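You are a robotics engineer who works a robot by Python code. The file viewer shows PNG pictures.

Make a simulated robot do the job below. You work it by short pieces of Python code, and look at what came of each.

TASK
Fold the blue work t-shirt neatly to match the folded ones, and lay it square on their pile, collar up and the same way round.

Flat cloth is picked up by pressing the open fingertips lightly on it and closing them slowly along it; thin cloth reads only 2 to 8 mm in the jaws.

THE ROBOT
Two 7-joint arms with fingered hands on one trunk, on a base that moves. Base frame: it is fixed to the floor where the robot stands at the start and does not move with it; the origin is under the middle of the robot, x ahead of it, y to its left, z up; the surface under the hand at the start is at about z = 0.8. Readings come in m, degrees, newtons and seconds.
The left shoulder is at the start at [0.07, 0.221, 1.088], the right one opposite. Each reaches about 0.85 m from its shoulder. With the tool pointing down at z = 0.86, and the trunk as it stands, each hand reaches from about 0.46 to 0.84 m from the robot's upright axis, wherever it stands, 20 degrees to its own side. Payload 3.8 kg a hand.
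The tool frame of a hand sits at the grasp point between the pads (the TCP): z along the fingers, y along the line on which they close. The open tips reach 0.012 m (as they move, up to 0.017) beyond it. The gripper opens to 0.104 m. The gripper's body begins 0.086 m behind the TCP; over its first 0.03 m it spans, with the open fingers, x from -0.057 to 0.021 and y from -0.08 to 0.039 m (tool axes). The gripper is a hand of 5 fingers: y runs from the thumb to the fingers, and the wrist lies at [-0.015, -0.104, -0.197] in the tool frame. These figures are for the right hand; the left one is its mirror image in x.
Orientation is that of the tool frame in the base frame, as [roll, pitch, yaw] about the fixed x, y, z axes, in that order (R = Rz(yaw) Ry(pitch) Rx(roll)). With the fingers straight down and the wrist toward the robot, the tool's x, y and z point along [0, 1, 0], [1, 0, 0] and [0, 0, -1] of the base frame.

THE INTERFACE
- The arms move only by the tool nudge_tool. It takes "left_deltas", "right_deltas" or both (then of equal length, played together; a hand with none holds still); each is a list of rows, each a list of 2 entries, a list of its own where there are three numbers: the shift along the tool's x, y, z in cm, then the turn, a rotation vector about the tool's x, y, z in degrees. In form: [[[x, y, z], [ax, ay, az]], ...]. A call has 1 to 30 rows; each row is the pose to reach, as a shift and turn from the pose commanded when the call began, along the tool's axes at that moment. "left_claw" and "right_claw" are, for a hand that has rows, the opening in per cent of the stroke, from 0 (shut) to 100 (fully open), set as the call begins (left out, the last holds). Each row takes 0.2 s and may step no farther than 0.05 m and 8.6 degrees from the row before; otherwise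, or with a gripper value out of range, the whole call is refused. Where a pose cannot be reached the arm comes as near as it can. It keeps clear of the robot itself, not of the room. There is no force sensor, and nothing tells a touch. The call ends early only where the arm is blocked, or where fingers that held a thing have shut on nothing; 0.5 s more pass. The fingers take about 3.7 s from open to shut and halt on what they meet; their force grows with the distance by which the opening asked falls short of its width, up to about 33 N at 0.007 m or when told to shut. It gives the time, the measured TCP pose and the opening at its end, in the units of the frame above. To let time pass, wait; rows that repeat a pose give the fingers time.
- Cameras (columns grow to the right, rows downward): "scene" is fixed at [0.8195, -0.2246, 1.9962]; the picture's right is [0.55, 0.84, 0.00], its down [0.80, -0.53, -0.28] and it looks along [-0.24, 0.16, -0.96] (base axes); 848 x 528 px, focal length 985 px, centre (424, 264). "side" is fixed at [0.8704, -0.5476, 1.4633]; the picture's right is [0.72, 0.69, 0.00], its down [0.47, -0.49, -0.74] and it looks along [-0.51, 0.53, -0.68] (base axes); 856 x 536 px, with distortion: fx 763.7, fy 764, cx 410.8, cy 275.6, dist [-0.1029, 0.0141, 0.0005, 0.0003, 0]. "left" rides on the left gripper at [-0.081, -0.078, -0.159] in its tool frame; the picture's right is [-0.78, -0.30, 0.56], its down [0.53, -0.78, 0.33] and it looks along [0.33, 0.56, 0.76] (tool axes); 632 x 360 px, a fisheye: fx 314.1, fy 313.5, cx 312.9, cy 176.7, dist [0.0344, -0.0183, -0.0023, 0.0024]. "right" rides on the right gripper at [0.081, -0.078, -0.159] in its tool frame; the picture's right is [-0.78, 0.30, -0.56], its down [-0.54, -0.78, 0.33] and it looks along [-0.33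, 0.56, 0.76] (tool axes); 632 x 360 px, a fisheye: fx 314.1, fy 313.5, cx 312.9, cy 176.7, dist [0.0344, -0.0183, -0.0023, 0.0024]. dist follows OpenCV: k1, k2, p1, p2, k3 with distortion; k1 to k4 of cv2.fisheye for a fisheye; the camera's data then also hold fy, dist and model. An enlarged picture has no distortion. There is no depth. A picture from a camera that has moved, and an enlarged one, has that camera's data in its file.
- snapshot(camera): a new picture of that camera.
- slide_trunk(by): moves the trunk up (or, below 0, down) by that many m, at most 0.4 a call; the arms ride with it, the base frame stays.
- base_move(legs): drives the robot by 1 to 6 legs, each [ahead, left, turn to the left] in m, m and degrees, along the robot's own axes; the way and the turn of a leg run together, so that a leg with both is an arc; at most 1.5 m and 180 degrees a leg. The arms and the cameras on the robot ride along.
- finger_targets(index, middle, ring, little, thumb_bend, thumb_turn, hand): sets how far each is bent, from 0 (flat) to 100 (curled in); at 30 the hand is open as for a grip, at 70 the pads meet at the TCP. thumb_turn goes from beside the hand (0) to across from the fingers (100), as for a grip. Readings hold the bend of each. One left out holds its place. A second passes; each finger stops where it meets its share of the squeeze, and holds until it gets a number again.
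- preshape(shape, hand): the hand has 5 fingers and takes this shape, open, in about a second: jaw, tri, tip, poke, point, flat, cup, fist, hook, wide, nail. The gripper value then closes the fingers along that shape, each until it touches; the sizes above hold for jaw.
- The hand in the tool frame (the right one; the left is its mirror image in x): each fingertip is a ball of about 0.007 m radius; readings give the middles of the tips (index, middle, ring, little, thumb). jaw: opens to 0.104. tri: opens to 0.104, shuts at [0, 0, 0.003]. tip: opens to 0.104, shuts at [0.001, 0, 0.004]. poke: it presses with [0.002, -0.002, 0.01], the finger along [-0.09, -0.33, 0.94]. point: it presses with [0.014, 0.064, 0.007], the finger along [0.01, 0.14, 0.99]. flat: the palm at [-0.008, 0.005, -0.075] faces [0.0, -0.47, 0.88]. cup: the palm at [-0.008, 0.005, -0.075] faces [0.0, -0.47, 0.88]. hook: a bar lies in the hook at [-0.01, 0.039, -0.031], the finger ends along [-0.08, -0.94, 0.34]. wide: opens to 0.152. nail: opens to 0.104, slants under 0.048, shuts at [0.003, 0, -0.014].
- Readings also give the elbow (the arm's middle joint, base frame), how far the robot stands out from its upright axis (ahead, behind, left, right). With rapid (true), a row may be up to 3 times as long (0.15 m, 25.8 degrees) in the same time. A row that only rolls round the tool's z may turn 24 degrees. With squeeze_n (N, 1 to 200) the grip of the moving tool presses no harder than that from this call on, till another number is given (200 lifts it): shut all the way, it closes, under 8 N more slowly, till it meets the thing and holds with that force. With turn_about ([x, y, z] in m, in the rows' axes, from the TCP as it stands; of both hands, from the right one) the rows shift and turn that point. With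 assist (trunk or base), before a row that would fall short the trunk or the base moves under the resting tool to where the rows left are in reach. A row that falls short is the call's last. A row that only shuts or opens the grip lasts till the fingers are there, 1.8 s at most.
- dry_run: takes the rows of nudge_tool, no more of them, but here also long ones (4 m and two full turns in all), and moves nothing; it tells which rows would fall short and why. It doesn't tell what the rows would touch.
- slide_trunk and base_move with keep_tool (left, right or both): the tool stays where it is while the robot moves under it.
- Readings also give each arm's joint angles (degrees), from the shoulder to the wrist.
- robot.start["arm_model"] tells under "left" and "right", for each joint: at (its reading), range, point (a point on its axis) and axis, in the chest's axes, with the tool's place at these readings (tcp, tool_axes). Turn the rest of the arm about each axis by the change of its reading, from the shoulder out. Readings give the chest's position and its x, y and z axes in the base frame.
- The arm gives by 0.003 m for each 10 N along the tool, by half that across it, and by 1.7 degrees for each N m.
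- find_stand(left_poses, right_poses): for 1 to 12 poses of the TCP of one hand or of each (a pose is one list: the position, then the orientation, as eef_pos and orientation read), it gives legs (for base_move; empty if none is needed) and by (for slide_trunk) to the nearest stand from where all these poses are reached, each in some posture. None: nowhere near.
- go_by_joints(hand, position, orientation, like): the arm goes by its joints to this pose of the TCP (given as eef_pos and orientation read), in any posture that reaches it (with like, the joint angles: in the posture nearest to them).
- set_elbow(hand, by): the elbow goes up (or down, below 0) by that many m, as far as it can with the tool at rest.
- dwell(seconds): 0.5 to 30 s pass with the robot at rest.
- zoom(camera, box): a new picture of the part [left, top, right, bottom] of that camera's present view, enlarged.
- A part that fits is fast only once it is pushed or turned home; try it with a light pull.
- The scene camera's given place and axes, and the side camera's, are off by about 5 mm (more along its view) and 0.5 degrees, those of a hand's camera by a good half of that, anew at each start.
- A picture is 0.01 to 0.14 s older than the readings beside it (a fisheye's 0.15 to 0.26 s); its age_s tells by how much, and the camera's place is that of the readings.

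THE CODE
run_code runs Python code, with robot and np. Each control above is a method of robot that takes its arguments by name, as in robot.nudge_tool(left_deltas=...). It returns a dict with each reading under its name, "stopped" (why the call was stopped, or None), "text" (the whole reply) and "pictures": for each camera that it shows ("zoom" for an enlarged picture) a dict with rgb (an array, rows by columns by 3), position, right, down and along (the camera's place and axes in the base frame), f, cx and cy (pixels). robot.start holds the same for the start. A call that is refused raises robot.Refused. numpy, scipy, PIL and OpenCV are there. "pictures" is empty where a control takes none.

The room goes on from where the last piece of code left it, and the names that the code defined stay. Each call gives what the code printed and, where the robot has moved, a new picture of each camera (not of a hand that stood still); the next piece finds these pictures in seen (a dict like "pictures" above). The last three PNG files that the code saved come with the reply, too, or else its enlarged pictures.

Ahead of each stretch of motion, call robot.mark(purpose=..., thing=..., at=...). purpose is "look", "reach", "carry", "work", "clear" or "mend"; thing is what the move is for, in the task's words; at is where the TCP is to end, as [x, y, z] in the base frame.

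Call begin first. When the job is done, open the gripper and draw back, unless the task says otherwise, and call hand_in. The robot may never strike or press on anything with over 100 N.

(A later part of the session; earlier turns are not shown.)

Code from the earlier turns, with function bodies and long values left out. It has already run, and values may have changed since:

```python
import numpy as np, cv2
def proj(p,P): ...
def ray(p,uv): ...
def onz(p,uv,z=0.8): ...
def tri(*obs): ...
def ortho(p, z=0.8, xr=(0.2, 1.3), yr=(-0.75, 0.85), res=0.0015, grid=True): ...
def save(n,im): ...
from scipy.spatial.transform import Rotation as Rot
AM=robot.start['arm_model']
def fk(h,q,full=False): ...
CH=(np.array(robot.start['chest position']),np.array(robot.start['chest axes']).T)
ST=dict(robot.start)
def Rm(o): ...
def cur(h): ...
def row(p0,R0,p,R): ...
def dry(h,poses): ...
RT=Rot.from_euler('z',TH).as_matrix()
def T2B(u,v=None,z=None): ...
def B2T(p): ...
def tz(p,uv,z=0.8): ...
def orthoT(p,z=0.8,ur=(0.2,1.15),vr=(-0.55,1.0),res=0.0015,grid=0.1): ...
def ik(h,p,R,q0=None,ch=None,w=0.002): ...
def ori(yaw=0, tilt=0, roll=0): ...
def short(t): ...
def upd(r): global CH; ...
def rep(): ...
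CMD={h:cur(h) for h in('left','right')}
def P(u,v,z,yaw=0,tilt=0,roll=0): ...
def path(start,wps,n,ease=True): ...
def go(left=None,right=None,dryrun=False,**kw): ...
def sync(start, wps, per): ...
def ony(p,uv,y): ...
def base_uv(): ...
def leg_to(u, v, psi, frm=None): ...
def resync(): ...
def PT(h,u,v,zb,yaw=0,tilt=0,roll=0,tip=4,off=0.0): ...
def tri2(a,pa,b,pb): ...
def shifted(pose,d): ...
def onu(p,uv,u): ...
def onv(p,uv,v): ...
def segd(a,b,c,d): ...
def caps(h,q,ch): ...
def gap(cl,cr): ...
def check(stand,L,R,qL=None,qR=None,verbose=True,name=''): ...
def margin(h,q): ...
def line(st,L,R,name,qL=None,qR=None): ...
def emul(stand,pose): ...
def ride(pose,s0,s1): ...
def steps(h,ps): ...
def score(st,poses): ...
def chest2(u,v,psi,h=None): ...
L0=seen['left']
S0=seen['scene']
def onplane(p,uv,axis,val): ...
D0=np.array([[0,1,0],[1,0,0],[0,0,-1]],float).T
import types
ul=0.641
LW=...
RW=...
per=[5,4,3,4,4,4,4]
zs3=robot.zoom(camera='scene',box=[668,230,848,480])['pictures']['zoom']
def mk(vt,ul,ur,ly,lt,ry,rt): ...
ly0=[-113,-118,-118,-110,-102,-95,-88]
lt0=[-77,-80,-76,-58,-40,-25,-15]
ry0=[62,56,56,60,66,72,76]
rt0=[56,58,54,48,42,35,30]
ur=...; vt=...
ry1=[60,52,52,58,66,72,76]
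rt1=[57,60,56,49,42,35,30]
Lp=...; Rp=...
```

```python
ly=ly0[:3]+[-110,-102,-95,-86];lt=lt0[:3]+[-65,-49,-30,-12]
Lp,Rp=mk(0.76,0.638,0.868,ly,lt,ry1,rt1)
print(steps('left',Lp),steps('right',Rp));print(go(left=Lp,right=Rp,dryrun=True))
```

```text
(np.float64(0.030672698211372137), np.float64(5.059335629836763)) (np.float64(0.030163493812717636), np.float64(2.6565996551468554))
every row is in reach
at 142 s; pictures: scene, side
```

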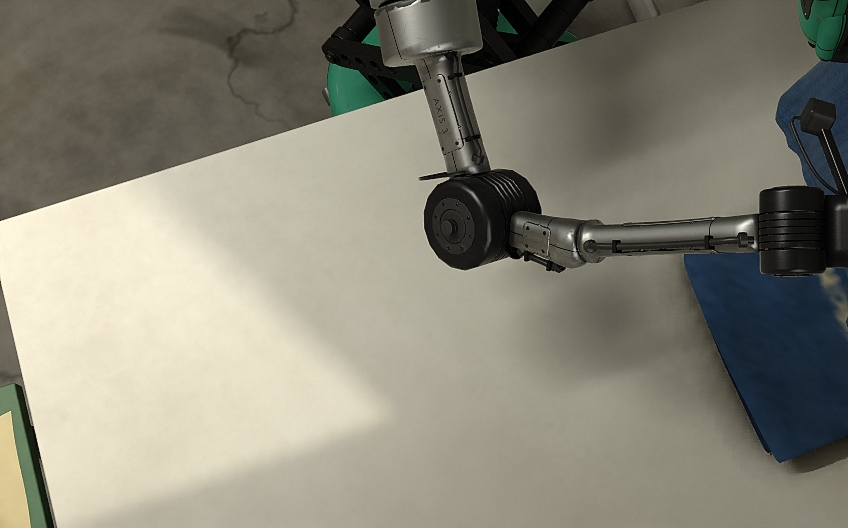

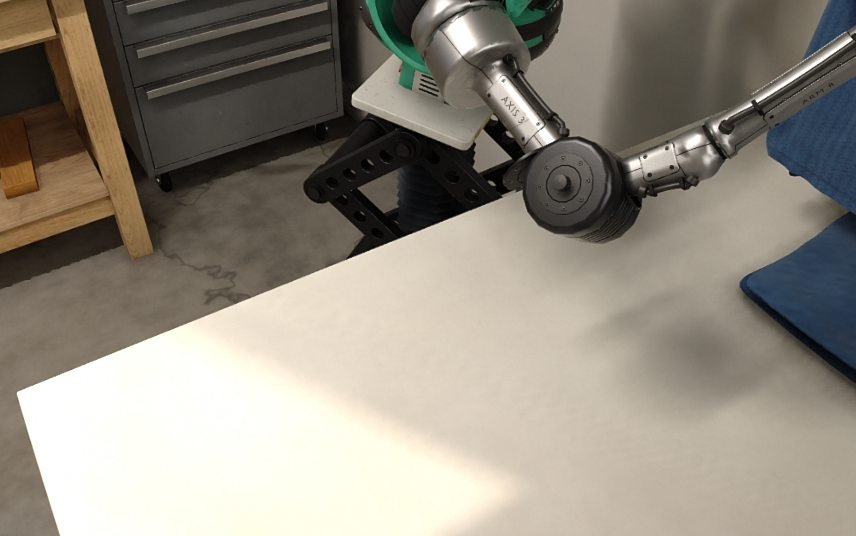

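```python
qL=ST['left_joint angles'];qR=ST['right_joint angles']
for i,(a,b) in enumerate(zip(Lp,Rp)):
    A=ik('left',*a,q0=qL);B=ik('right',*b,q0=qR);qL,qR=A[0],B[0]
    g=gap(caps('left',qL,CH),caps('right',qR,CH))
    if i%2==0 or i==27: print(i+1,B2T(a[0]).round(3),qL.round(),'elb',B2T(A[3]).round(2),'R elb',B2T(B[3]).round(2),'err',round(A[1],4),round(B[1],4),'gap %.3f'%g[0],g[1:])
```

```text
1 [0.557 0.579 1.21 ] [ 141.   -8.  -97.   61.   96. -108.  -80.] elb [0.25 0.6  1.3 ] R elb [0.56 0.17 1.03] err 0.0 0.0 gap 0.048 ('palm', 'cam')
3 [0.577 0.632 1.214] [ 140.   -4.  -99.   61.   92. -104.  -87.] elb [0.25 0.62 1.29] R elb [0.56 0.22 1.04] err 0.0 0.0 gap 0.038 ('palm', 'cam')
5 [0.598 0.68  1.215] [ 138.   -1. -102.   59.   88.  -99.  -94.] elb [0.25 0.64 1.29] R elb [0.55 0.26 1.06] err 0.0 0.0 gap 0.029 ('palm', 'cam')
7 [0.623 0.731 1.207] [ 135.    0. -104.   54.   85.  -93. -102.] elb [0.25 0.65 1.27] R elb [0.53 0.31 1.1 ] err 0.0 0.0 gap 0.021 ('palm', 'cam')
9 [0.638 0.76  1.19 ] [ 133.    2. -106.   54.   82.  -88. -105.] elb [0.25 0.66 1.26] R elb [0.5  0.36 1.14] err 0.0 0.0 gap 0.013 ('palm', 'cam')
11 [0.638 0.76  1.16 ] [ 131.    3. -106.   56.   83.  -87. -103.] elb [0.25 0.67 1.25] R elb [0.51 0.35 1.12] err 0.0 0.0 gap 0.014 ('palm', 'cam')
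13 [0.638 0.753 1.134] [ 128.    2. -106.   53.   85.  -88. -102.] elb [0.26 0.67 1.24] R elb [0.52 0.34 1.1 ] err 0.0 0.0 gap 0.016 ('palm', 'cam')
15 [0.638 0.711 1.116] [ 126.   -5. -104.   47.   89.  -93.  -98.] elb [0.28 0.64 1.23] R elb [0.54 0.3  1.06] err 0.0 0.0 gap 0.019 ('palm', 'cam')
17 [0.638 0.671 1.09 ] [ 124.  -11. -102.   39.   93.  -96.  -95.] elb [0.3  0.61 1.22] R elb [0.55 0.26 1.04] err 0.0 0.0 gap 0.024 ('palm', 'cam')
19 [0.638 0.63  1.054] [120. -17. -99.  31.  96. -98. -92.] elb [0.31 0.59 1.2 ] R elb [0.55 0.23 1.02] err 0.0 0.0 gap 0.033 ('palm', 'cam')
21 [0.638 0.59  1.015] [113. -21. -90.  25.  92. -99. -89.] elb [0.32 0.57 1.17] R elb [0.55 0.21 1.  ] err 0.0001 0.0 gap 0.044 ('palm', 'cam')
23 [0.638 0.549 0.974] [110. -21. -90.  26.  99. -95. -83.] elb [0.32 0.57 1.16] R elb [0.54 0.18 0.99] err 0.0008 0.0 gap 0.058 ('palm', 'cam')
25 [0.638 0.512 0.937] [106. -21. -90.  27. 105. -90. -78.] elb [0.32 0.57 1.14] R elb [0.54 0.17 0.98] err 0.0008 0.0 gap 0.068 ('palm', 'cam')
27 [0.638 0.477 0.905] [101. -21. -90.  27. 111. -85. -75.] elb [0.32 0.57 1.12] R elb [0.54 0.15 0.98] err 0.0002 0.0 gap 0.075 ('palm', 'cam')
28 [0.638 0.46  0.89 ] [ 99. -21. -89.  28. 112. -82. -74.] elb [0.32 0.57 1.11] R elb [0.54 0.14 0.97] err 0.0 0.0 gap 0.079 ('palm', 'cam')
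at 142 s; pictures: none, as the robot has not moved
```

```python
def gaps(Lp,Rp):
    qL=ST['left_joint angles'];qR=ST['right_joint angles'];G=[];E=[]
    for a,b in zip(Lp,Rp):
        A=ik('left',*a,q0=qL);B=ik('right',*b,q0=qR);qL,qR=A[0],B[0]
        G.append(gap(caps('left',qL,CH),caps('right',qR,CH))[0]);E.append(B2T(A[3])[1])
    return round(min(G),3),round(max(E),3)
for y1 in(-122,-126):
  for ry,rt,vt,ur in[(ry1,rt1,0.76,0.868),([62,56,56,60,66,72,76],[58,66,62,52,42,35,30],0.76,0.868)]:
    ly=[-116,y1,y1,-114,-104,-95,-86];lt=[-77,-80,-76,-65,-49,-30,-12]
    Lp,Rp=mk(vt,ur-0.23,ur,ly,lt,ry,rt);print(y1,ry[1],gaps(Lp,Rp),steps('left',Lp),go(left=Lp,right=Rp,dryrun=True)[:150])
```

```text
-122 52 (np.float64(0.018), np.float64(0.686)) (np.float64(0.030672698211372137), np.float64(5.251523919804051)) every row is in reach
-122 56 (np.float64(0.026), np.float64(0.686)) (np.float64(0.030672698211372137), np.float64(5.251523919804051)) every row is in reach
-126 52 (np.float64(0.023), np.float64(0.697)) (np.float64(0.030672698211372137), np.float64(5.251523919804051)) every row is in reach
-126 56 (np.float64(0.03), np.float64(0.697)) (np.float64(0.030672698211372137), np.float64(5.251523919804051)) every row is in reach
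at 142 s; pictures: scene, side
```

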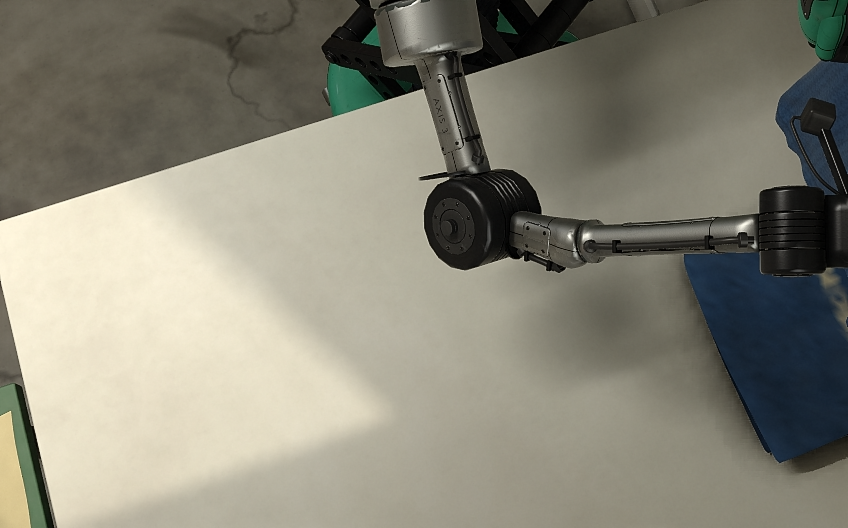

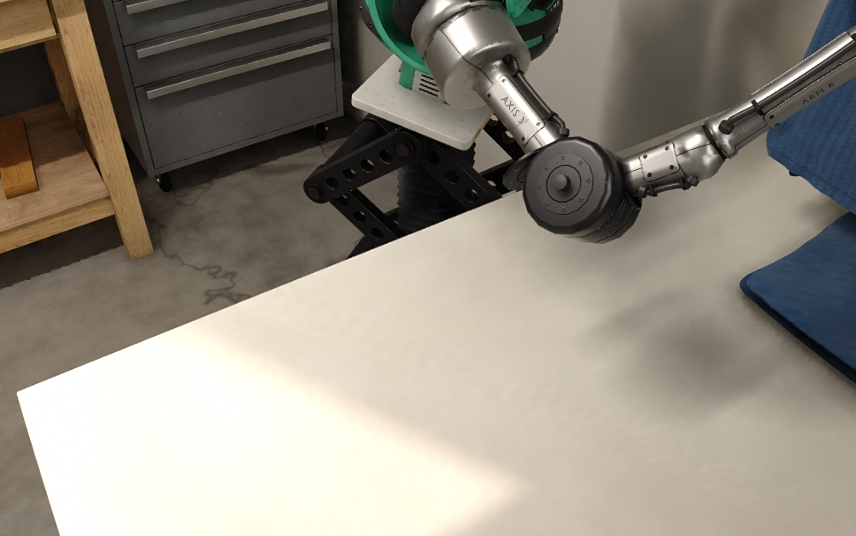

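```python
ly=[-116,-122,-122,-114,-104,-95,-86];lt=[-77,-80,-76,-65,-49,-30,-12]
ry=[62,56,56,60,66,72,76];rt=[58,66,62,52,42,35,30]
Lp,Rp=mk(0.76,0.638,0.868,ly,lt,ry,rt)
robot.mark(purpose='carry',thing='blue work t-shirt',at=[float(x) for x in T2B(0.753,0.43,0.86)])
r=go(left=Lp[:10],right=Rp[:10]);rep()
```

```text
left meas-cmd uvz mm [-0.7  0.7 -0.2]
right meas-cmd uvz mm [-1.   0.7  0.5]
left uvz [0.6373 0.7607 1.1768] z-axis [ 0.52  0.83 -0.19] y-axis [-0.1  -0.17 -0.98] w 0.0 q [130.0, 6.3, -101.4, 59.3, 78.8, -87.5, -105.8] elbow [0.24 0.68 1.25]
right uvz [0.867  0.7607 1.1775] z-axis [ 0.51  0.75 -0.42] y-axis [0.24 0.35 0.91] w 0.0 q [98.9, -4.5, -14.2, 12.2, 111.9, -14.5, -94.7] elbow [0.5  0.36 1.14]
t 144.4 base uv [0.107 0.316] psi 33.9 chest [0.1996, 0.2915, 1.1207] pitch 10.3 [-0.195, 0.261] [0.9, 0.35, 0.36, 0.36]
at 144 s; pictures: scene, right, left, side
```

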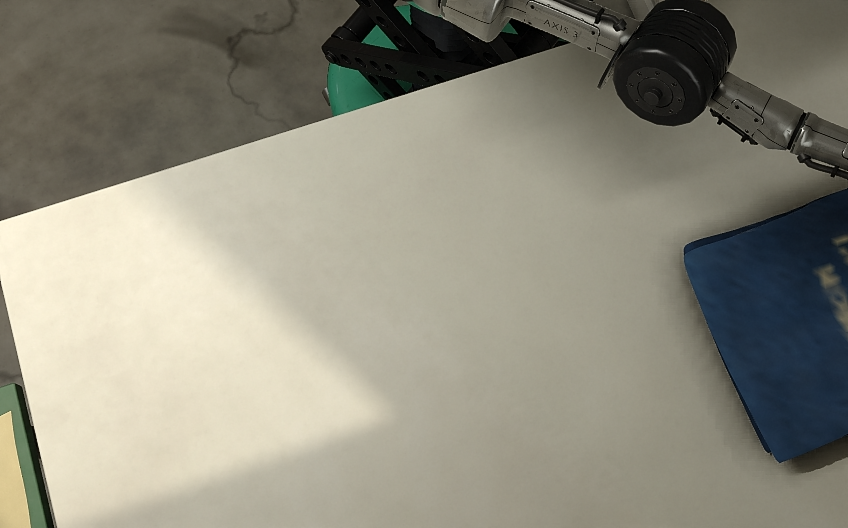

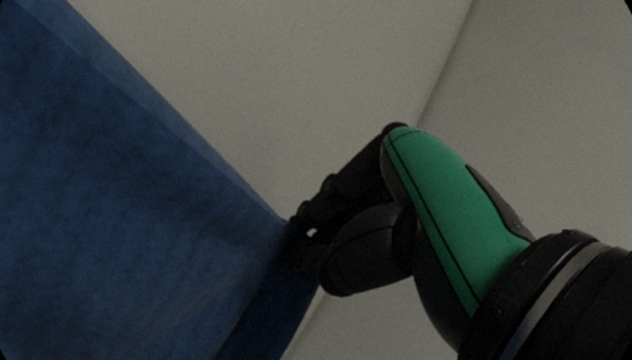

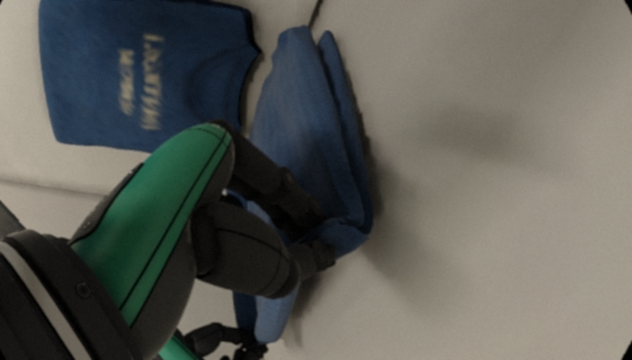

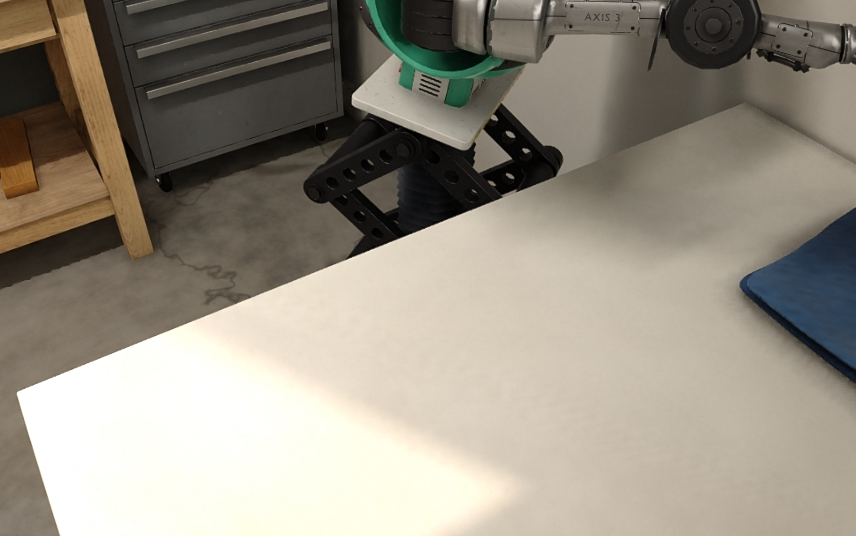

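```python
zl=robot.zoom(camera='left',box=[20,0,400,220])['pictures']['zoom']
zr=robot.zoom(camera='right',box=[0,100,400,360])['pictures']['zoom']
save('a.png',cv2.resize(zl['rgb'],None,fx=1.5,fy=1.5,interpolation=cv2.INTER_CUBIC));save('b.png',np.clip(zr['rgb']*1.8,0,255).astype(np.uint8))
save('c.png',orthoT(zl,0.83,(0.53,0.97),(0.35,0.9),0.0006));print(B2T(zl['position']));pileview=zl
```

```text
[0.49416213 0.68334697 1.283     ]
at 146 s; pictures: a.png, b.png, c.png
```

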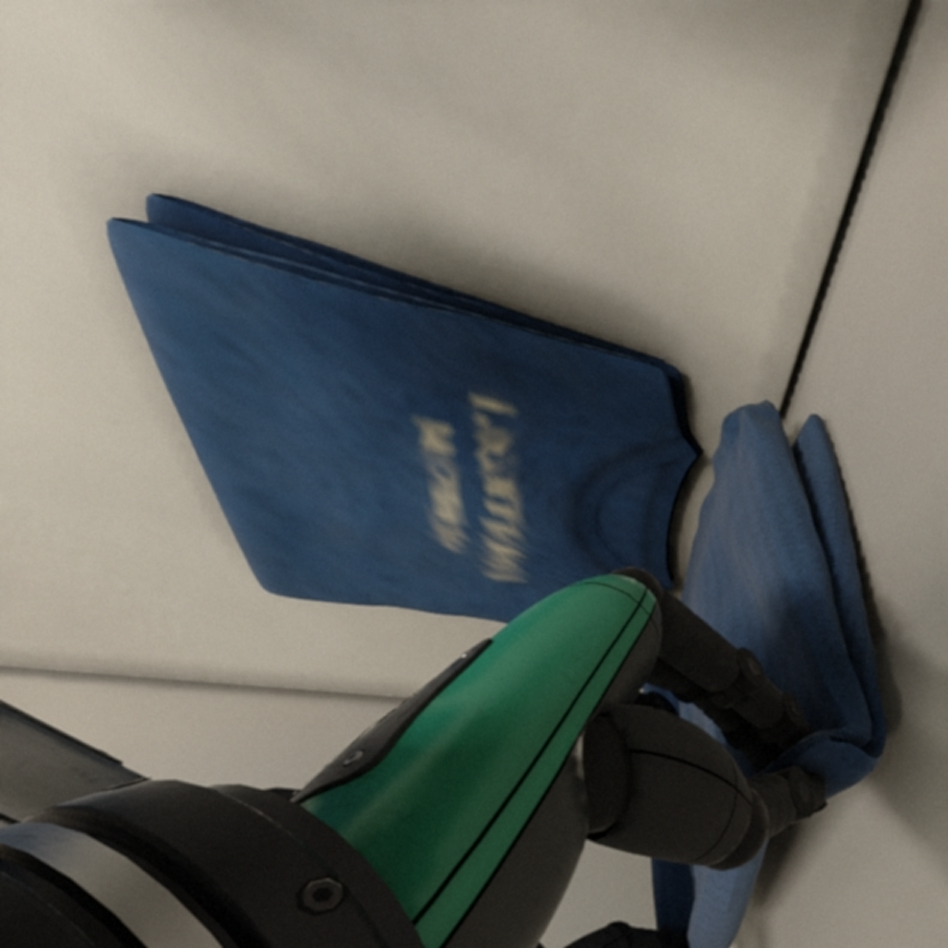

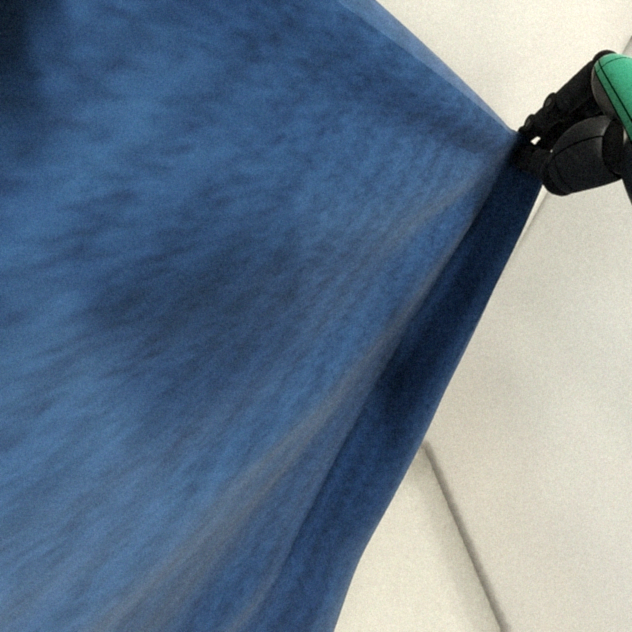

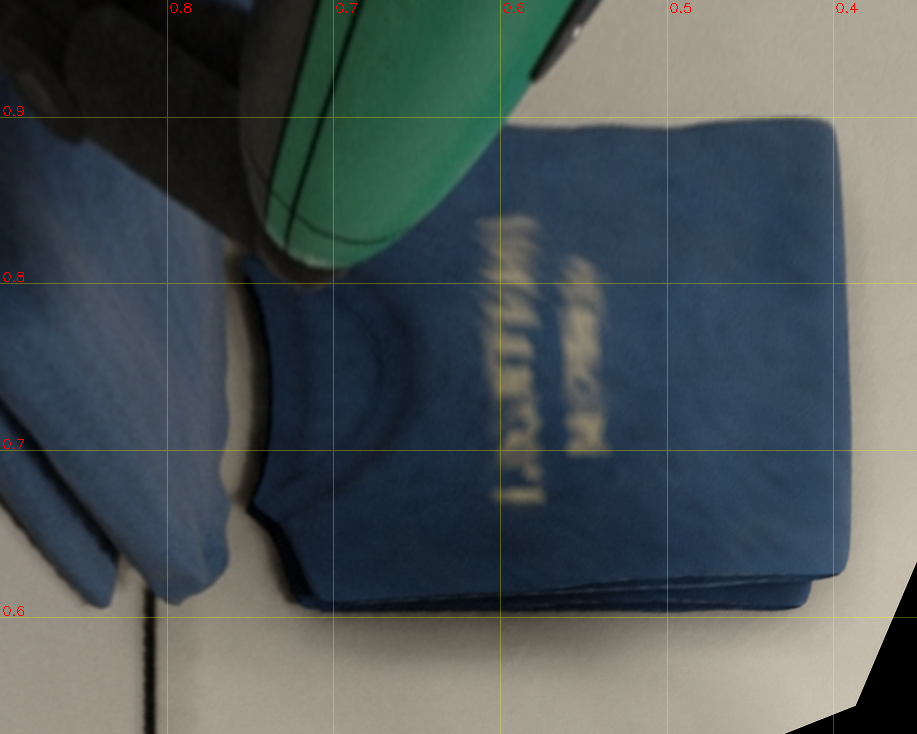

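```python
LW=[P(0.638,0.757,1.13,-122,-75),P(0.639,0.69,1.095,-114,-65),P(0.640,0.61,1.03,-104,-49),P(0.641,0.53,0.955,-95,-31)]
RW=[P(0.868,0.757,1.13,56,61),P(0.869,0.69,1.095,60,52),P(0.870,0.61,1.03,66,42),P(0.871,0.53,0.955,72,35)]
Lp=sync(CMD['left'],LW,[3,4,5,5]);Rp=sync(CMD['right'],RW,[3,4,5,5])
t=go(left=Lp,right=Rp,dryrun=True);print(t,steps('left',Lp),gaps(Lp,Rp))
if 'every row' in t:
    r=go(left=Lp,right=Rp);rep()
```

```text
left hand would fall short: row 16, 17 (row 16: joint 2 at its end (1 is at the shoulder); short by 0.011 m and 2.0 degrees; no clear posture reaches the last pose from here; it does with the base 0.0 m ahead and -0.1 to the left; it does with the tool turned by [-8.0, -24.0, -15.0] degrees about the base axes; with assist the robot looks for a place from which the rows are in reach) (np.float64(0.022827053699474856), np.float64(4.021603811631523)) (np.float64(0.027), np.float64(0.692))
at 146 s; pictures: scene, side
```

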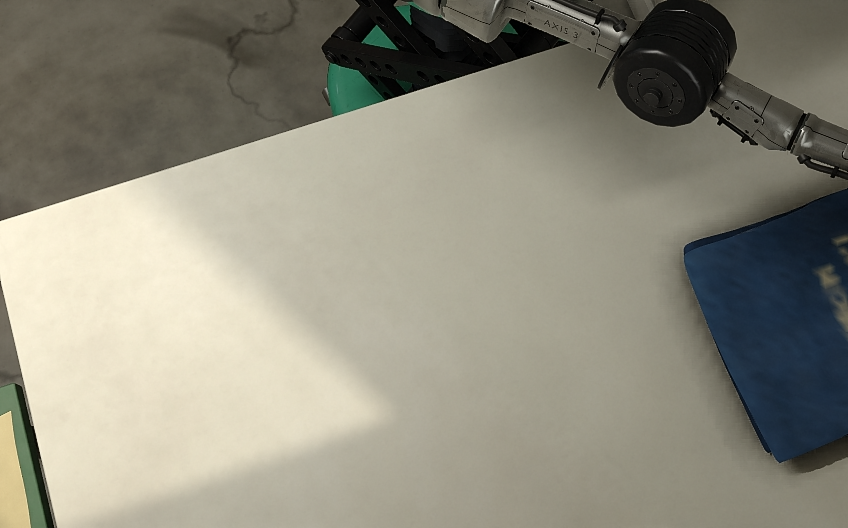

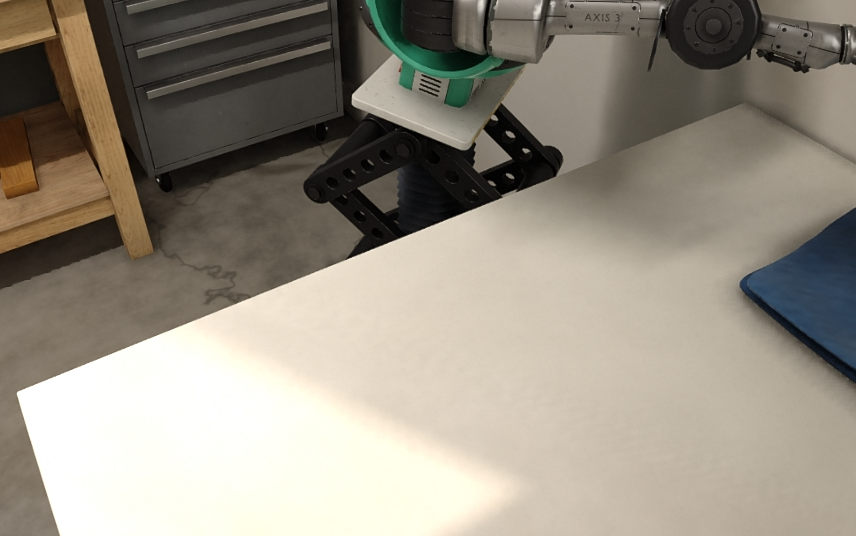

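```python
print(AM['left']['range'])
print(ori(-90,-20,10)[:,2]@RT, ori(-90,-20,-10)[:,2]@RT)
q0=[99,-21,-89,28,112,-82,-74]
for yaw in(-100,-90,-80,-70):
    for roll in(-20,-10,0,10,20):
        out=[]
        for tilt in(-10,-15,-20,-25,-30,-35):
            a=ik('left',*P(0.642,0.42,0.853,yaw,tilt,roll),q0=q0);out.append('%2.0f/%2.0f'%(a[1]*1e3,a[2]))
        print(yaw,roll,out,a[0].round())
```

```text
[[-66.0, 170.0], [-23.0, 147.0], [-147.0, 147.0], [2.0, 144.0], [-164.0, 164.0], [-115.0, 115.0], [-172.0, 172.0]]
[ 0.16317591  0.34202014 -0.92541658] [-0.16317591  0.34202014 -0.92541658]
-100 -20 ['17/22', '18/22', '18/23', '19/24', '19/25', '20/26'] [ 95. -21. -90.  44.  92. -80. -71.]
-100 -10 ['11/14', '11/14', '12/15', '12/16', '13/17', '14/18'] [ 95. -21. -90.  45.  90. -79. -70.]
-100 0 [' 5/ 6', ' 5/ 6', ' 5/ 7', ' 6/ 8', ' 7/ 9', ' 8/10'] [ 95. -21. -90.  47.  86. -77. -67.]
-100 10 [' 0/ 0', ' 0/ 0', ' 0/ 0', ' 0/ 0', ' 1/ 1', ' 2/ 2'] [ 94. -21. -90.  49.  82. -76. -64.]
-100 20 [' 0/ 0', ' 0/ 0', ' 0/ 0', ' 0/ 0', ' 0/ 0', ' 0/ 0'] [ 103.  -15. -102.   62.   88.  -62.  -54.]
-90 -20 ['15/19', '16/20', '17/21', '18/23', '19/24', '20/26'] [ 96. -21. -90.  42.  95. -79. -63.]
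-90 -10 [' 9/11', '10/12', '11/13', '12/15', '13/16', '14/18'] [ 95. -21. -90.  44.  91. -77. -61.]
-90 0 [' 3/ 3', ' 4/ 4', ' 4/ 6', ' 6/ 7', ' 7/ 9', ' 8/11'] [ 95. -21. -90.  46.  86. -76. -58.]
-90 10 [' 0/ 0', ' 0/ 0', ' 0/ 0', ' 0/ 0', ' 1/ 2', ' 3/ 4'] [ 94. -21. -90.  49.  80. -75. -54.]
-90 20 [' 0/ 0', ' 0/ 0', ' 0/ 0', ' 0/ 0', ' 0/ 0', ' 0/ 0'] [ 104.  -18. -104.   59.   87.  -63.  -44.]
-80 -20 ['12/15', '13/17', '15/19', '16/21', '18/23', '20/25'] [ 95. -21. -90.  39.  97. -78. -54.]
-80 -10 [' 6/ 8', ' 8/10', ' 9/12', '11/14', '12/16', '14/18'] [ 95. -21. -90.  42.  92. -76. -52.]
-80 0 [' 1/ 1', ' 2/ 3', ' 3/ 4', ' 5/ 7', ' 7/ 9', ' 9/11'] [ 95. -21. -90.  45.  86. -75. -48.]
-80 10 [' 0/ 0', ' 0/ 0', ' 0/ 0', ' 0/ 0', ' 2/ 2', ' 4/ 5'] [ 94. -21. -90.  49.  78. -75. -43.]
-80 20 [' 0/ 0', ' 0/ 0', ' 0/ 0', ' 0/ 0', ' 0/ 0', ' 0/ 0'] [ 103.  -21. -103.   55.   85.  -66.  -35.]
-70 -20 [' 9/12', '11/14', '13/16', '15/19', '17/21', '19/24'] [ 95. -21. -90.  37.  99. -76. -46.]
-70 -10 [' 4/ 5', ' 6/ 7', ' 8/10', '10/12', '12/15', '14/18'] [ 95. -21. -90.  41.  93. -75. -43.]
-70 0 [' 0/ 0', ' 1/ 1', ' 3/ 3', ' 5/ 6', ' 7/ 9', ' 9/12'] [ 95. -21. -90.  45.  86. -75. -39.]
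-70 10 [' 0/ 0', ' 0/ 0', ' 0/ 0', ' 0/ 0', ' 2/ 3', ' 5/ 6'] [ 95. -21. -90.  49.  77. -75. -33.]
-70 20 [' 0/ 0', ' 0/ 0', ' 0/ 0', ' 0/ 0', ' 0/ 0', ' 1/ 2'] [ 93. -21. -90.  54.  66. -75. -27.]
at 146 s; pictures: none, as the robot has not moved
```

```python
LW=[P(0.638,0.757,1.13,-96,-75,30),P(0.639,0.69,1.095,-94,-64,26),P(0.640,0.61,1.03,-92,-52,22),P(0.641,0.53,0.955,-90,-40,18),P(0.642,0.46,0.89,-90,-32,16),P(0.642,0.42,0.855,-90,-28,16)]
RW=[P(0.868,0.757,1.13,56,61),P(0.869,0.69,1.095,60,52),P(0.870,0.61,1.03,66,44),P(0.871,0.53,0.955,72,38),P(0.872,0.46,0.89,76,34),P(0.872,0.42,0.855,78,32)]
per=[3,4,5,5,5,4]
Lp=sync(CMD['left'],LW,per);Rp=sync(CMD['right'],RW,per)
t=go(left=Lp,right=Rp,dryrun=True);print(t,steps('left',Lp),gaps(Lp,Rp))
if 'every row' in t:
    r=go(left=Lp[:17],right=Rp[:17]);rep()
```

```text
every row is in reach (np.float64(0.022827053699474856), np.float64(13.010455842900898)) (np.float64(0.003), np.float64(0.698))
Traceback (most recent call last):
  File "code95", line 7, in <module>
    r=go(left=Lp[:17],right=Rp[:17]);rep()
  File "code12", line 21, in go
    r=robot.nudge_tool(**a,**kw);upd(r)
Refused: row 1 steps farther than a row can; nothing moved
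at 146 s; pictures: scene, side
```

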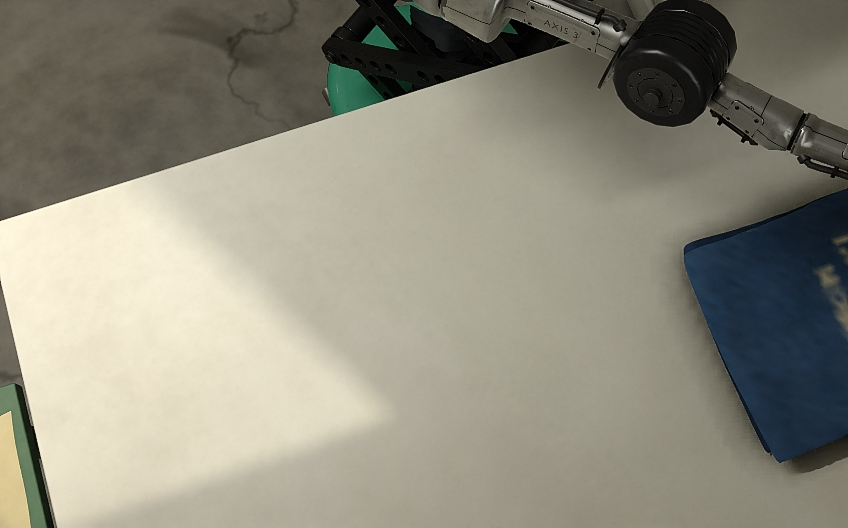

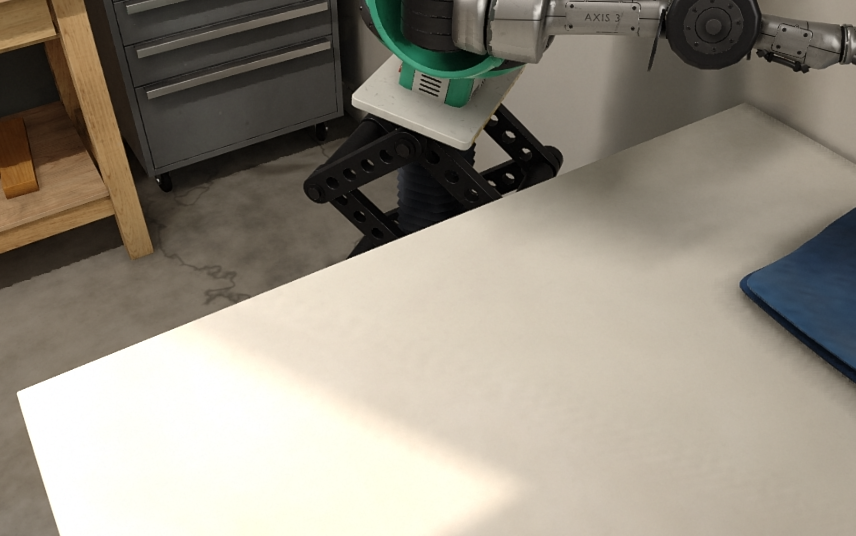

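```python
def P2(u,v,z,yaw,tilt,r): return (T2B(u,v,z),ori(yaw,tilt,0)@Rot.from_euler('y',r,degrees=True).as_matrix())
print(RT.T@P2(0,0,0,-90,-79,31)[1], RT.T@cur('left')[1],sep='\n')
LW=[P(0.638,0.757,1.13,-122,-75),P2(0.639,0.69,1.095,-100,-64,16),P2(0.640,0.61,1.03,-94,-52,16),P2(0.641,0.53,0.955,-90,-40,16),P2(0.642,0.46,0.89,-90,-32,16),P2(0.642,0.42,0.855,-90,-28,16)]
Lp=sync(CMD['left'],LW,per);Rp=sync(CMD['right'],RW,per)
t=go(left=Lp,right=Rp,dryrun=True);print(t,steps('left',Lp),steps('right',Rp),gaps(Lp,Rp))
```

```text
[[ 8.57167301e-01  3.96208964e-17  5.15038075e-01]
 [-5.05575375e-01 -1.90808995e-01  8.41418723e-01]
 [ 9.82738977e-02 -9.81627183e-01 -1.63555232e-01]]
[[ 0.8480468  -0.10147659  0.52011452]
 [-0.52991846 -0.16562734  0.83171751]
 [ 0.00174533 -0.98095366 -0.19423406]]
every row is in reach (np.float64(0.022827053699474856), np.float64(3.5172479484301142)) (np.float64(0.022827053699474884), np.float64(2.461796664939341)) (np.float64(0.027), np.float64(0.692))
at 146 s; pictures: scene, side
```

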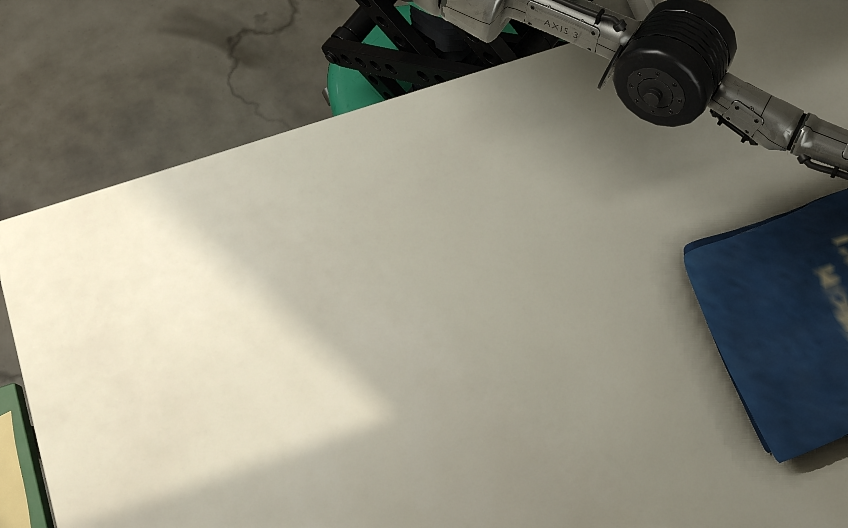

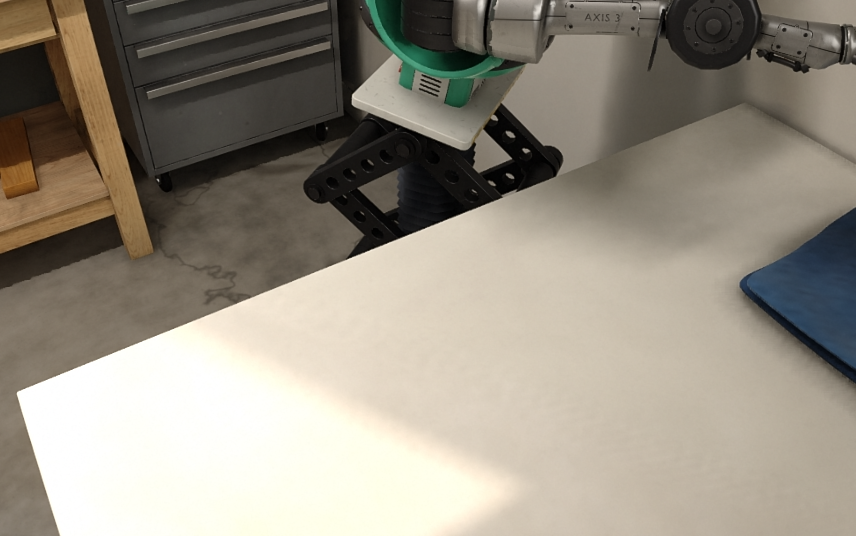

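```python
r=go(left=Lp[:17],right=Rp[:17]);rep()
zl=robot.zoom(camera='left',box=[160,0,632,360])['pictures']['zoom'];save('a.png',zl['rgb'])
```

```text
left meas-cmd uvz mm [-0.2  0.2 -0.1]
right meas-cmd uvz mm [-0.5  0.  -0.6]
left uvz [0.6408 0.5302 0.9549] z-axis [ 0.27  0.62 -0.74] y-axis [-0.   -0.77 -0.64] w 0.0 q [106.7, -8.6, -88.9, 56.8, 87.0, -83.9, -67.9] elbow [0.31 0.63 1.15]
right uvz [0.8705 0.53   0.9544] z-axis [ 0.19  0.59 -0.79] y-axis [0.24 0.75 0.62] w 0.0 q [67.9, 38.7, -37.6, 58.1, 106.1, -41.9, -55.3] elbow [0.55 0.15 1.01]
t 150.2 base uv [0.107 0.316] psi 33.9 chest [0.1994, 0.2915, 1.1215] pitch 10.2 [-0.195, 0.261] [0.78, 0.35, 0.36, 0.46]
at 150 s; pictures: scene, right, left, side, a.png
```

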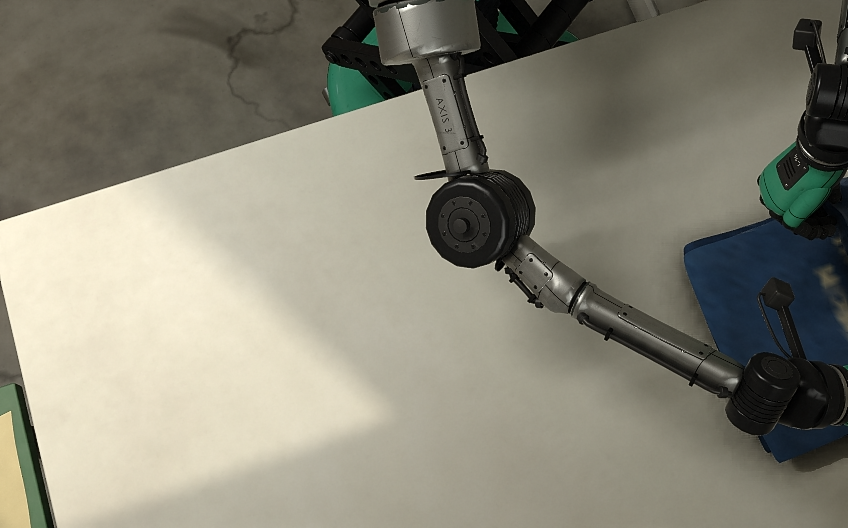

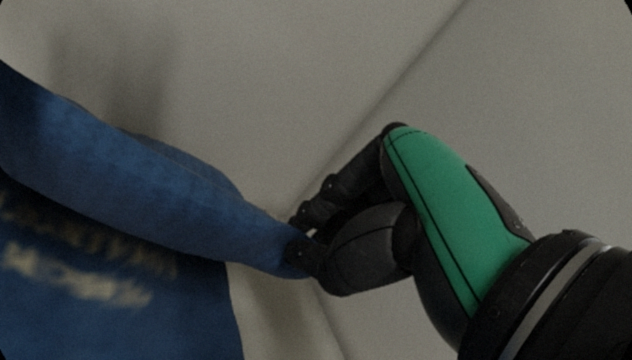

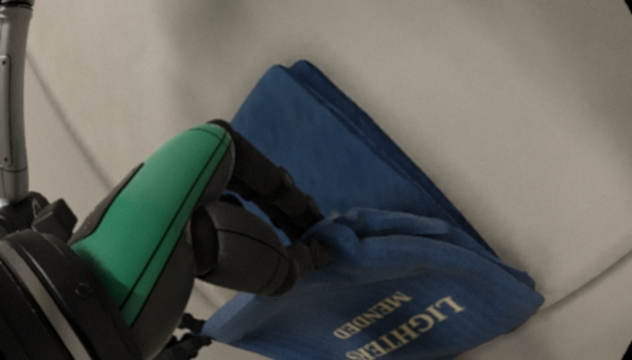

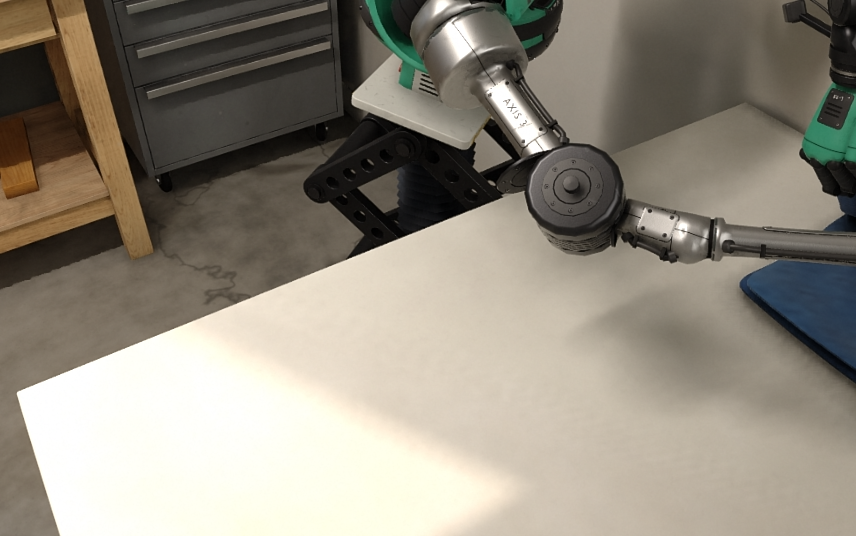

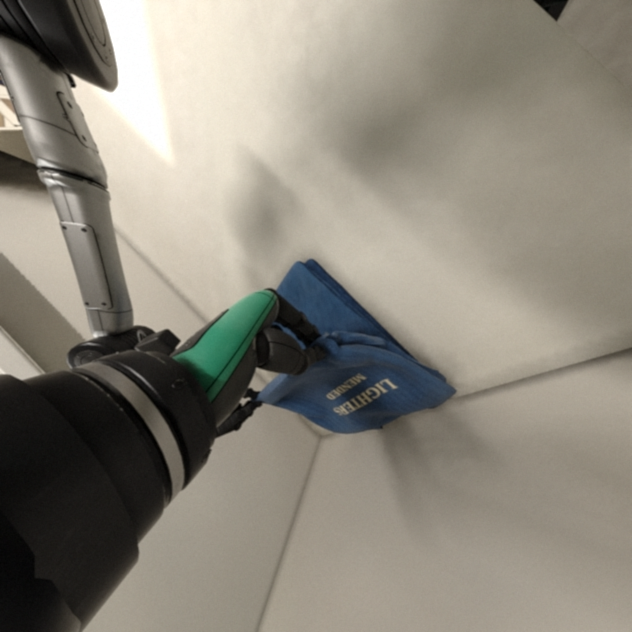

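```python
zl=robot.zoom(camera='left',box=[300,170,560,360])['pictures']['zoom']
zr=robot.zoom(camera='right',box=[0,60,330,330])['pictures']['zoom']
def br(im,g=1.5): return np.clip(255*(im/255.)**(1/g),0,255).astype(np.uint8)
save('a.png',cv2.resize(br(zl['rgb']),None,fx=1.6,fy=1.6,interpolation=cv2.INTER_CUBIC));save('b.png',cv2.resize(br(zr['rgb']),None,fx=1.4,fy=1.4,interpolation=cv2.INTER_CUBIC))
save('c.png',br(orthoT(zl,0.835,(0.53,0.97),(0.45,0.9),0.0006)));print(B2T(zl['position']))
```

```text
[0.51878809 0.50521319 1.1047    ]
at 151 s; pictures: a.png, b.png, c.png
```

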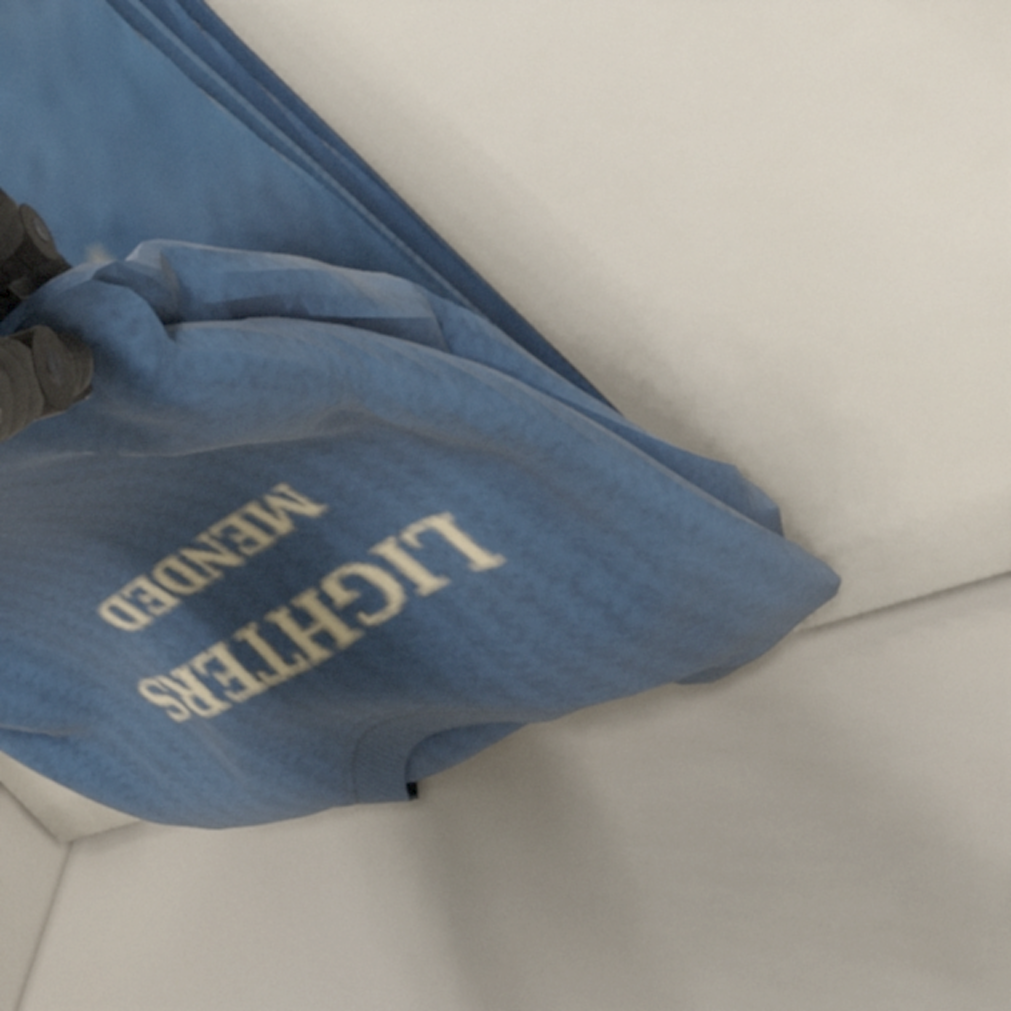

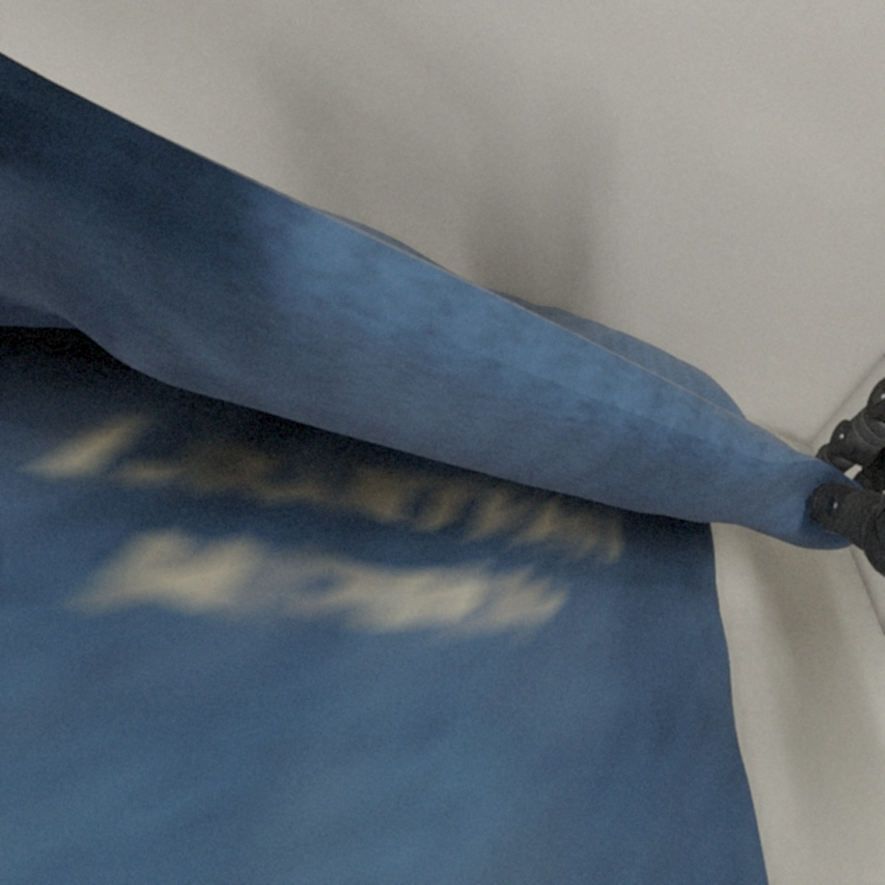

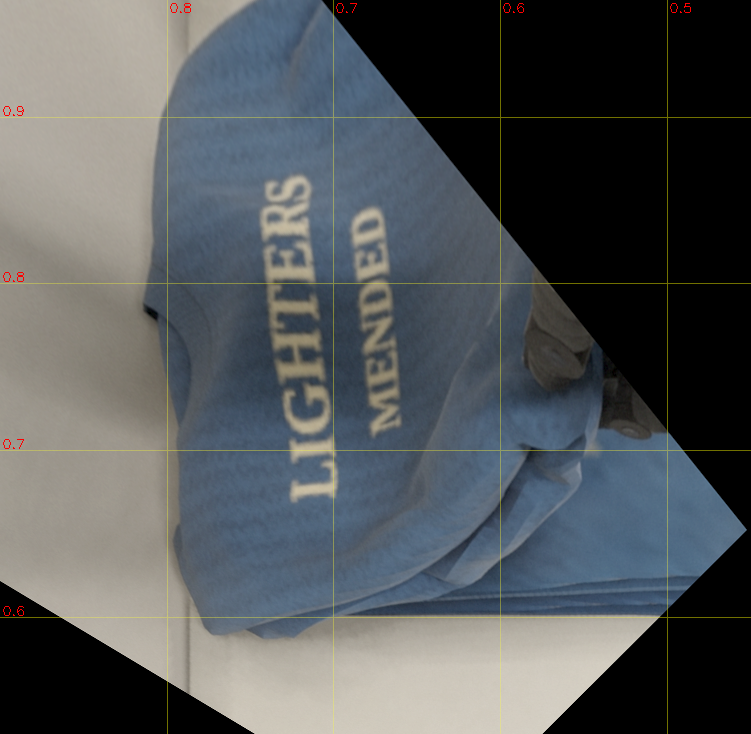

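```python
LW=[P2(0.647,0.475,0.915,-90,-34,16),P2(0.647,0.435,0.878,-90,-29,16)]
RW=[P(0.877,0.475,0.915,76,35),P(0.877,0.435,0.878,78,32)]
Lp=sync(CMD['left'],LW,[5,5]);Rp=sync(CMD['right'],RW,[5,5])
t=go(left=Lp,right=Rp,dryrun=True);print(t,steps('left',Lp),steps('right',Rp),gaps(Lp,Rp))
if 'every row' in t:
    r=go(left=Lp,right=Rp);rep()
    zl=robot.zoom(camera='left',box=[230,130,560,360])['pictures']['zoom'];save('a.png',cv2.resize(br(zl['rgb']),None,fx=1.6,fy=1.6,interpolation=cv2.INTER_CUBIC))
    save('c.png',br(orthoT(zl,0.84,(0.53,0.97),(0.35,0.85),0.0006)));print(B2T(zl['position']))
```

```text
every row is in reach (np.float64(0.014855190476337765), np.float64(1.2000000000000104)) (np.float64(0.014855190476337765), np.float64(0.999926879866671)) (np.float64(0.073), np.float64(0.627))
left meas-cmd uvz mm [0.3 0.1 0. ]
right meas-cmd uvz mm [-0.2  0.8  0.2]
left uvz [0.6473 0.4351 0.878 ] z-axis [ 0.27  0.46 -0.84] y-axis [-0.   -0.88 -0.48] w 0.0 q [97.8, -16.9, -89.4, 51.3, 87.7, -74.1, -64.5] elbow [0.32 0.59 1.1 ]
right uvz [0.8768 0.4358 0.8782] z-axis [ 0.11  0.52 -0.85] y-axis [0.18 0.83 0.53] w 0.0 q [63.7, 42.5, -33.8, 47.7, 114.6, -56.7, -72.6] elbow [0.55 0.12 1.  ]
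t 153.3 base uv [0.107 0.316] psi 33.9 chest [0.1995, 0.2915, 1.1209] pitch 10.3 [-0.195, 0.261] [0.74, 0.35, 0.36, 0.54]
[0.52544062 0.43967584 1.03      ]
at 153 s; pictures: scene, right, left, side, a.png, c.png
```

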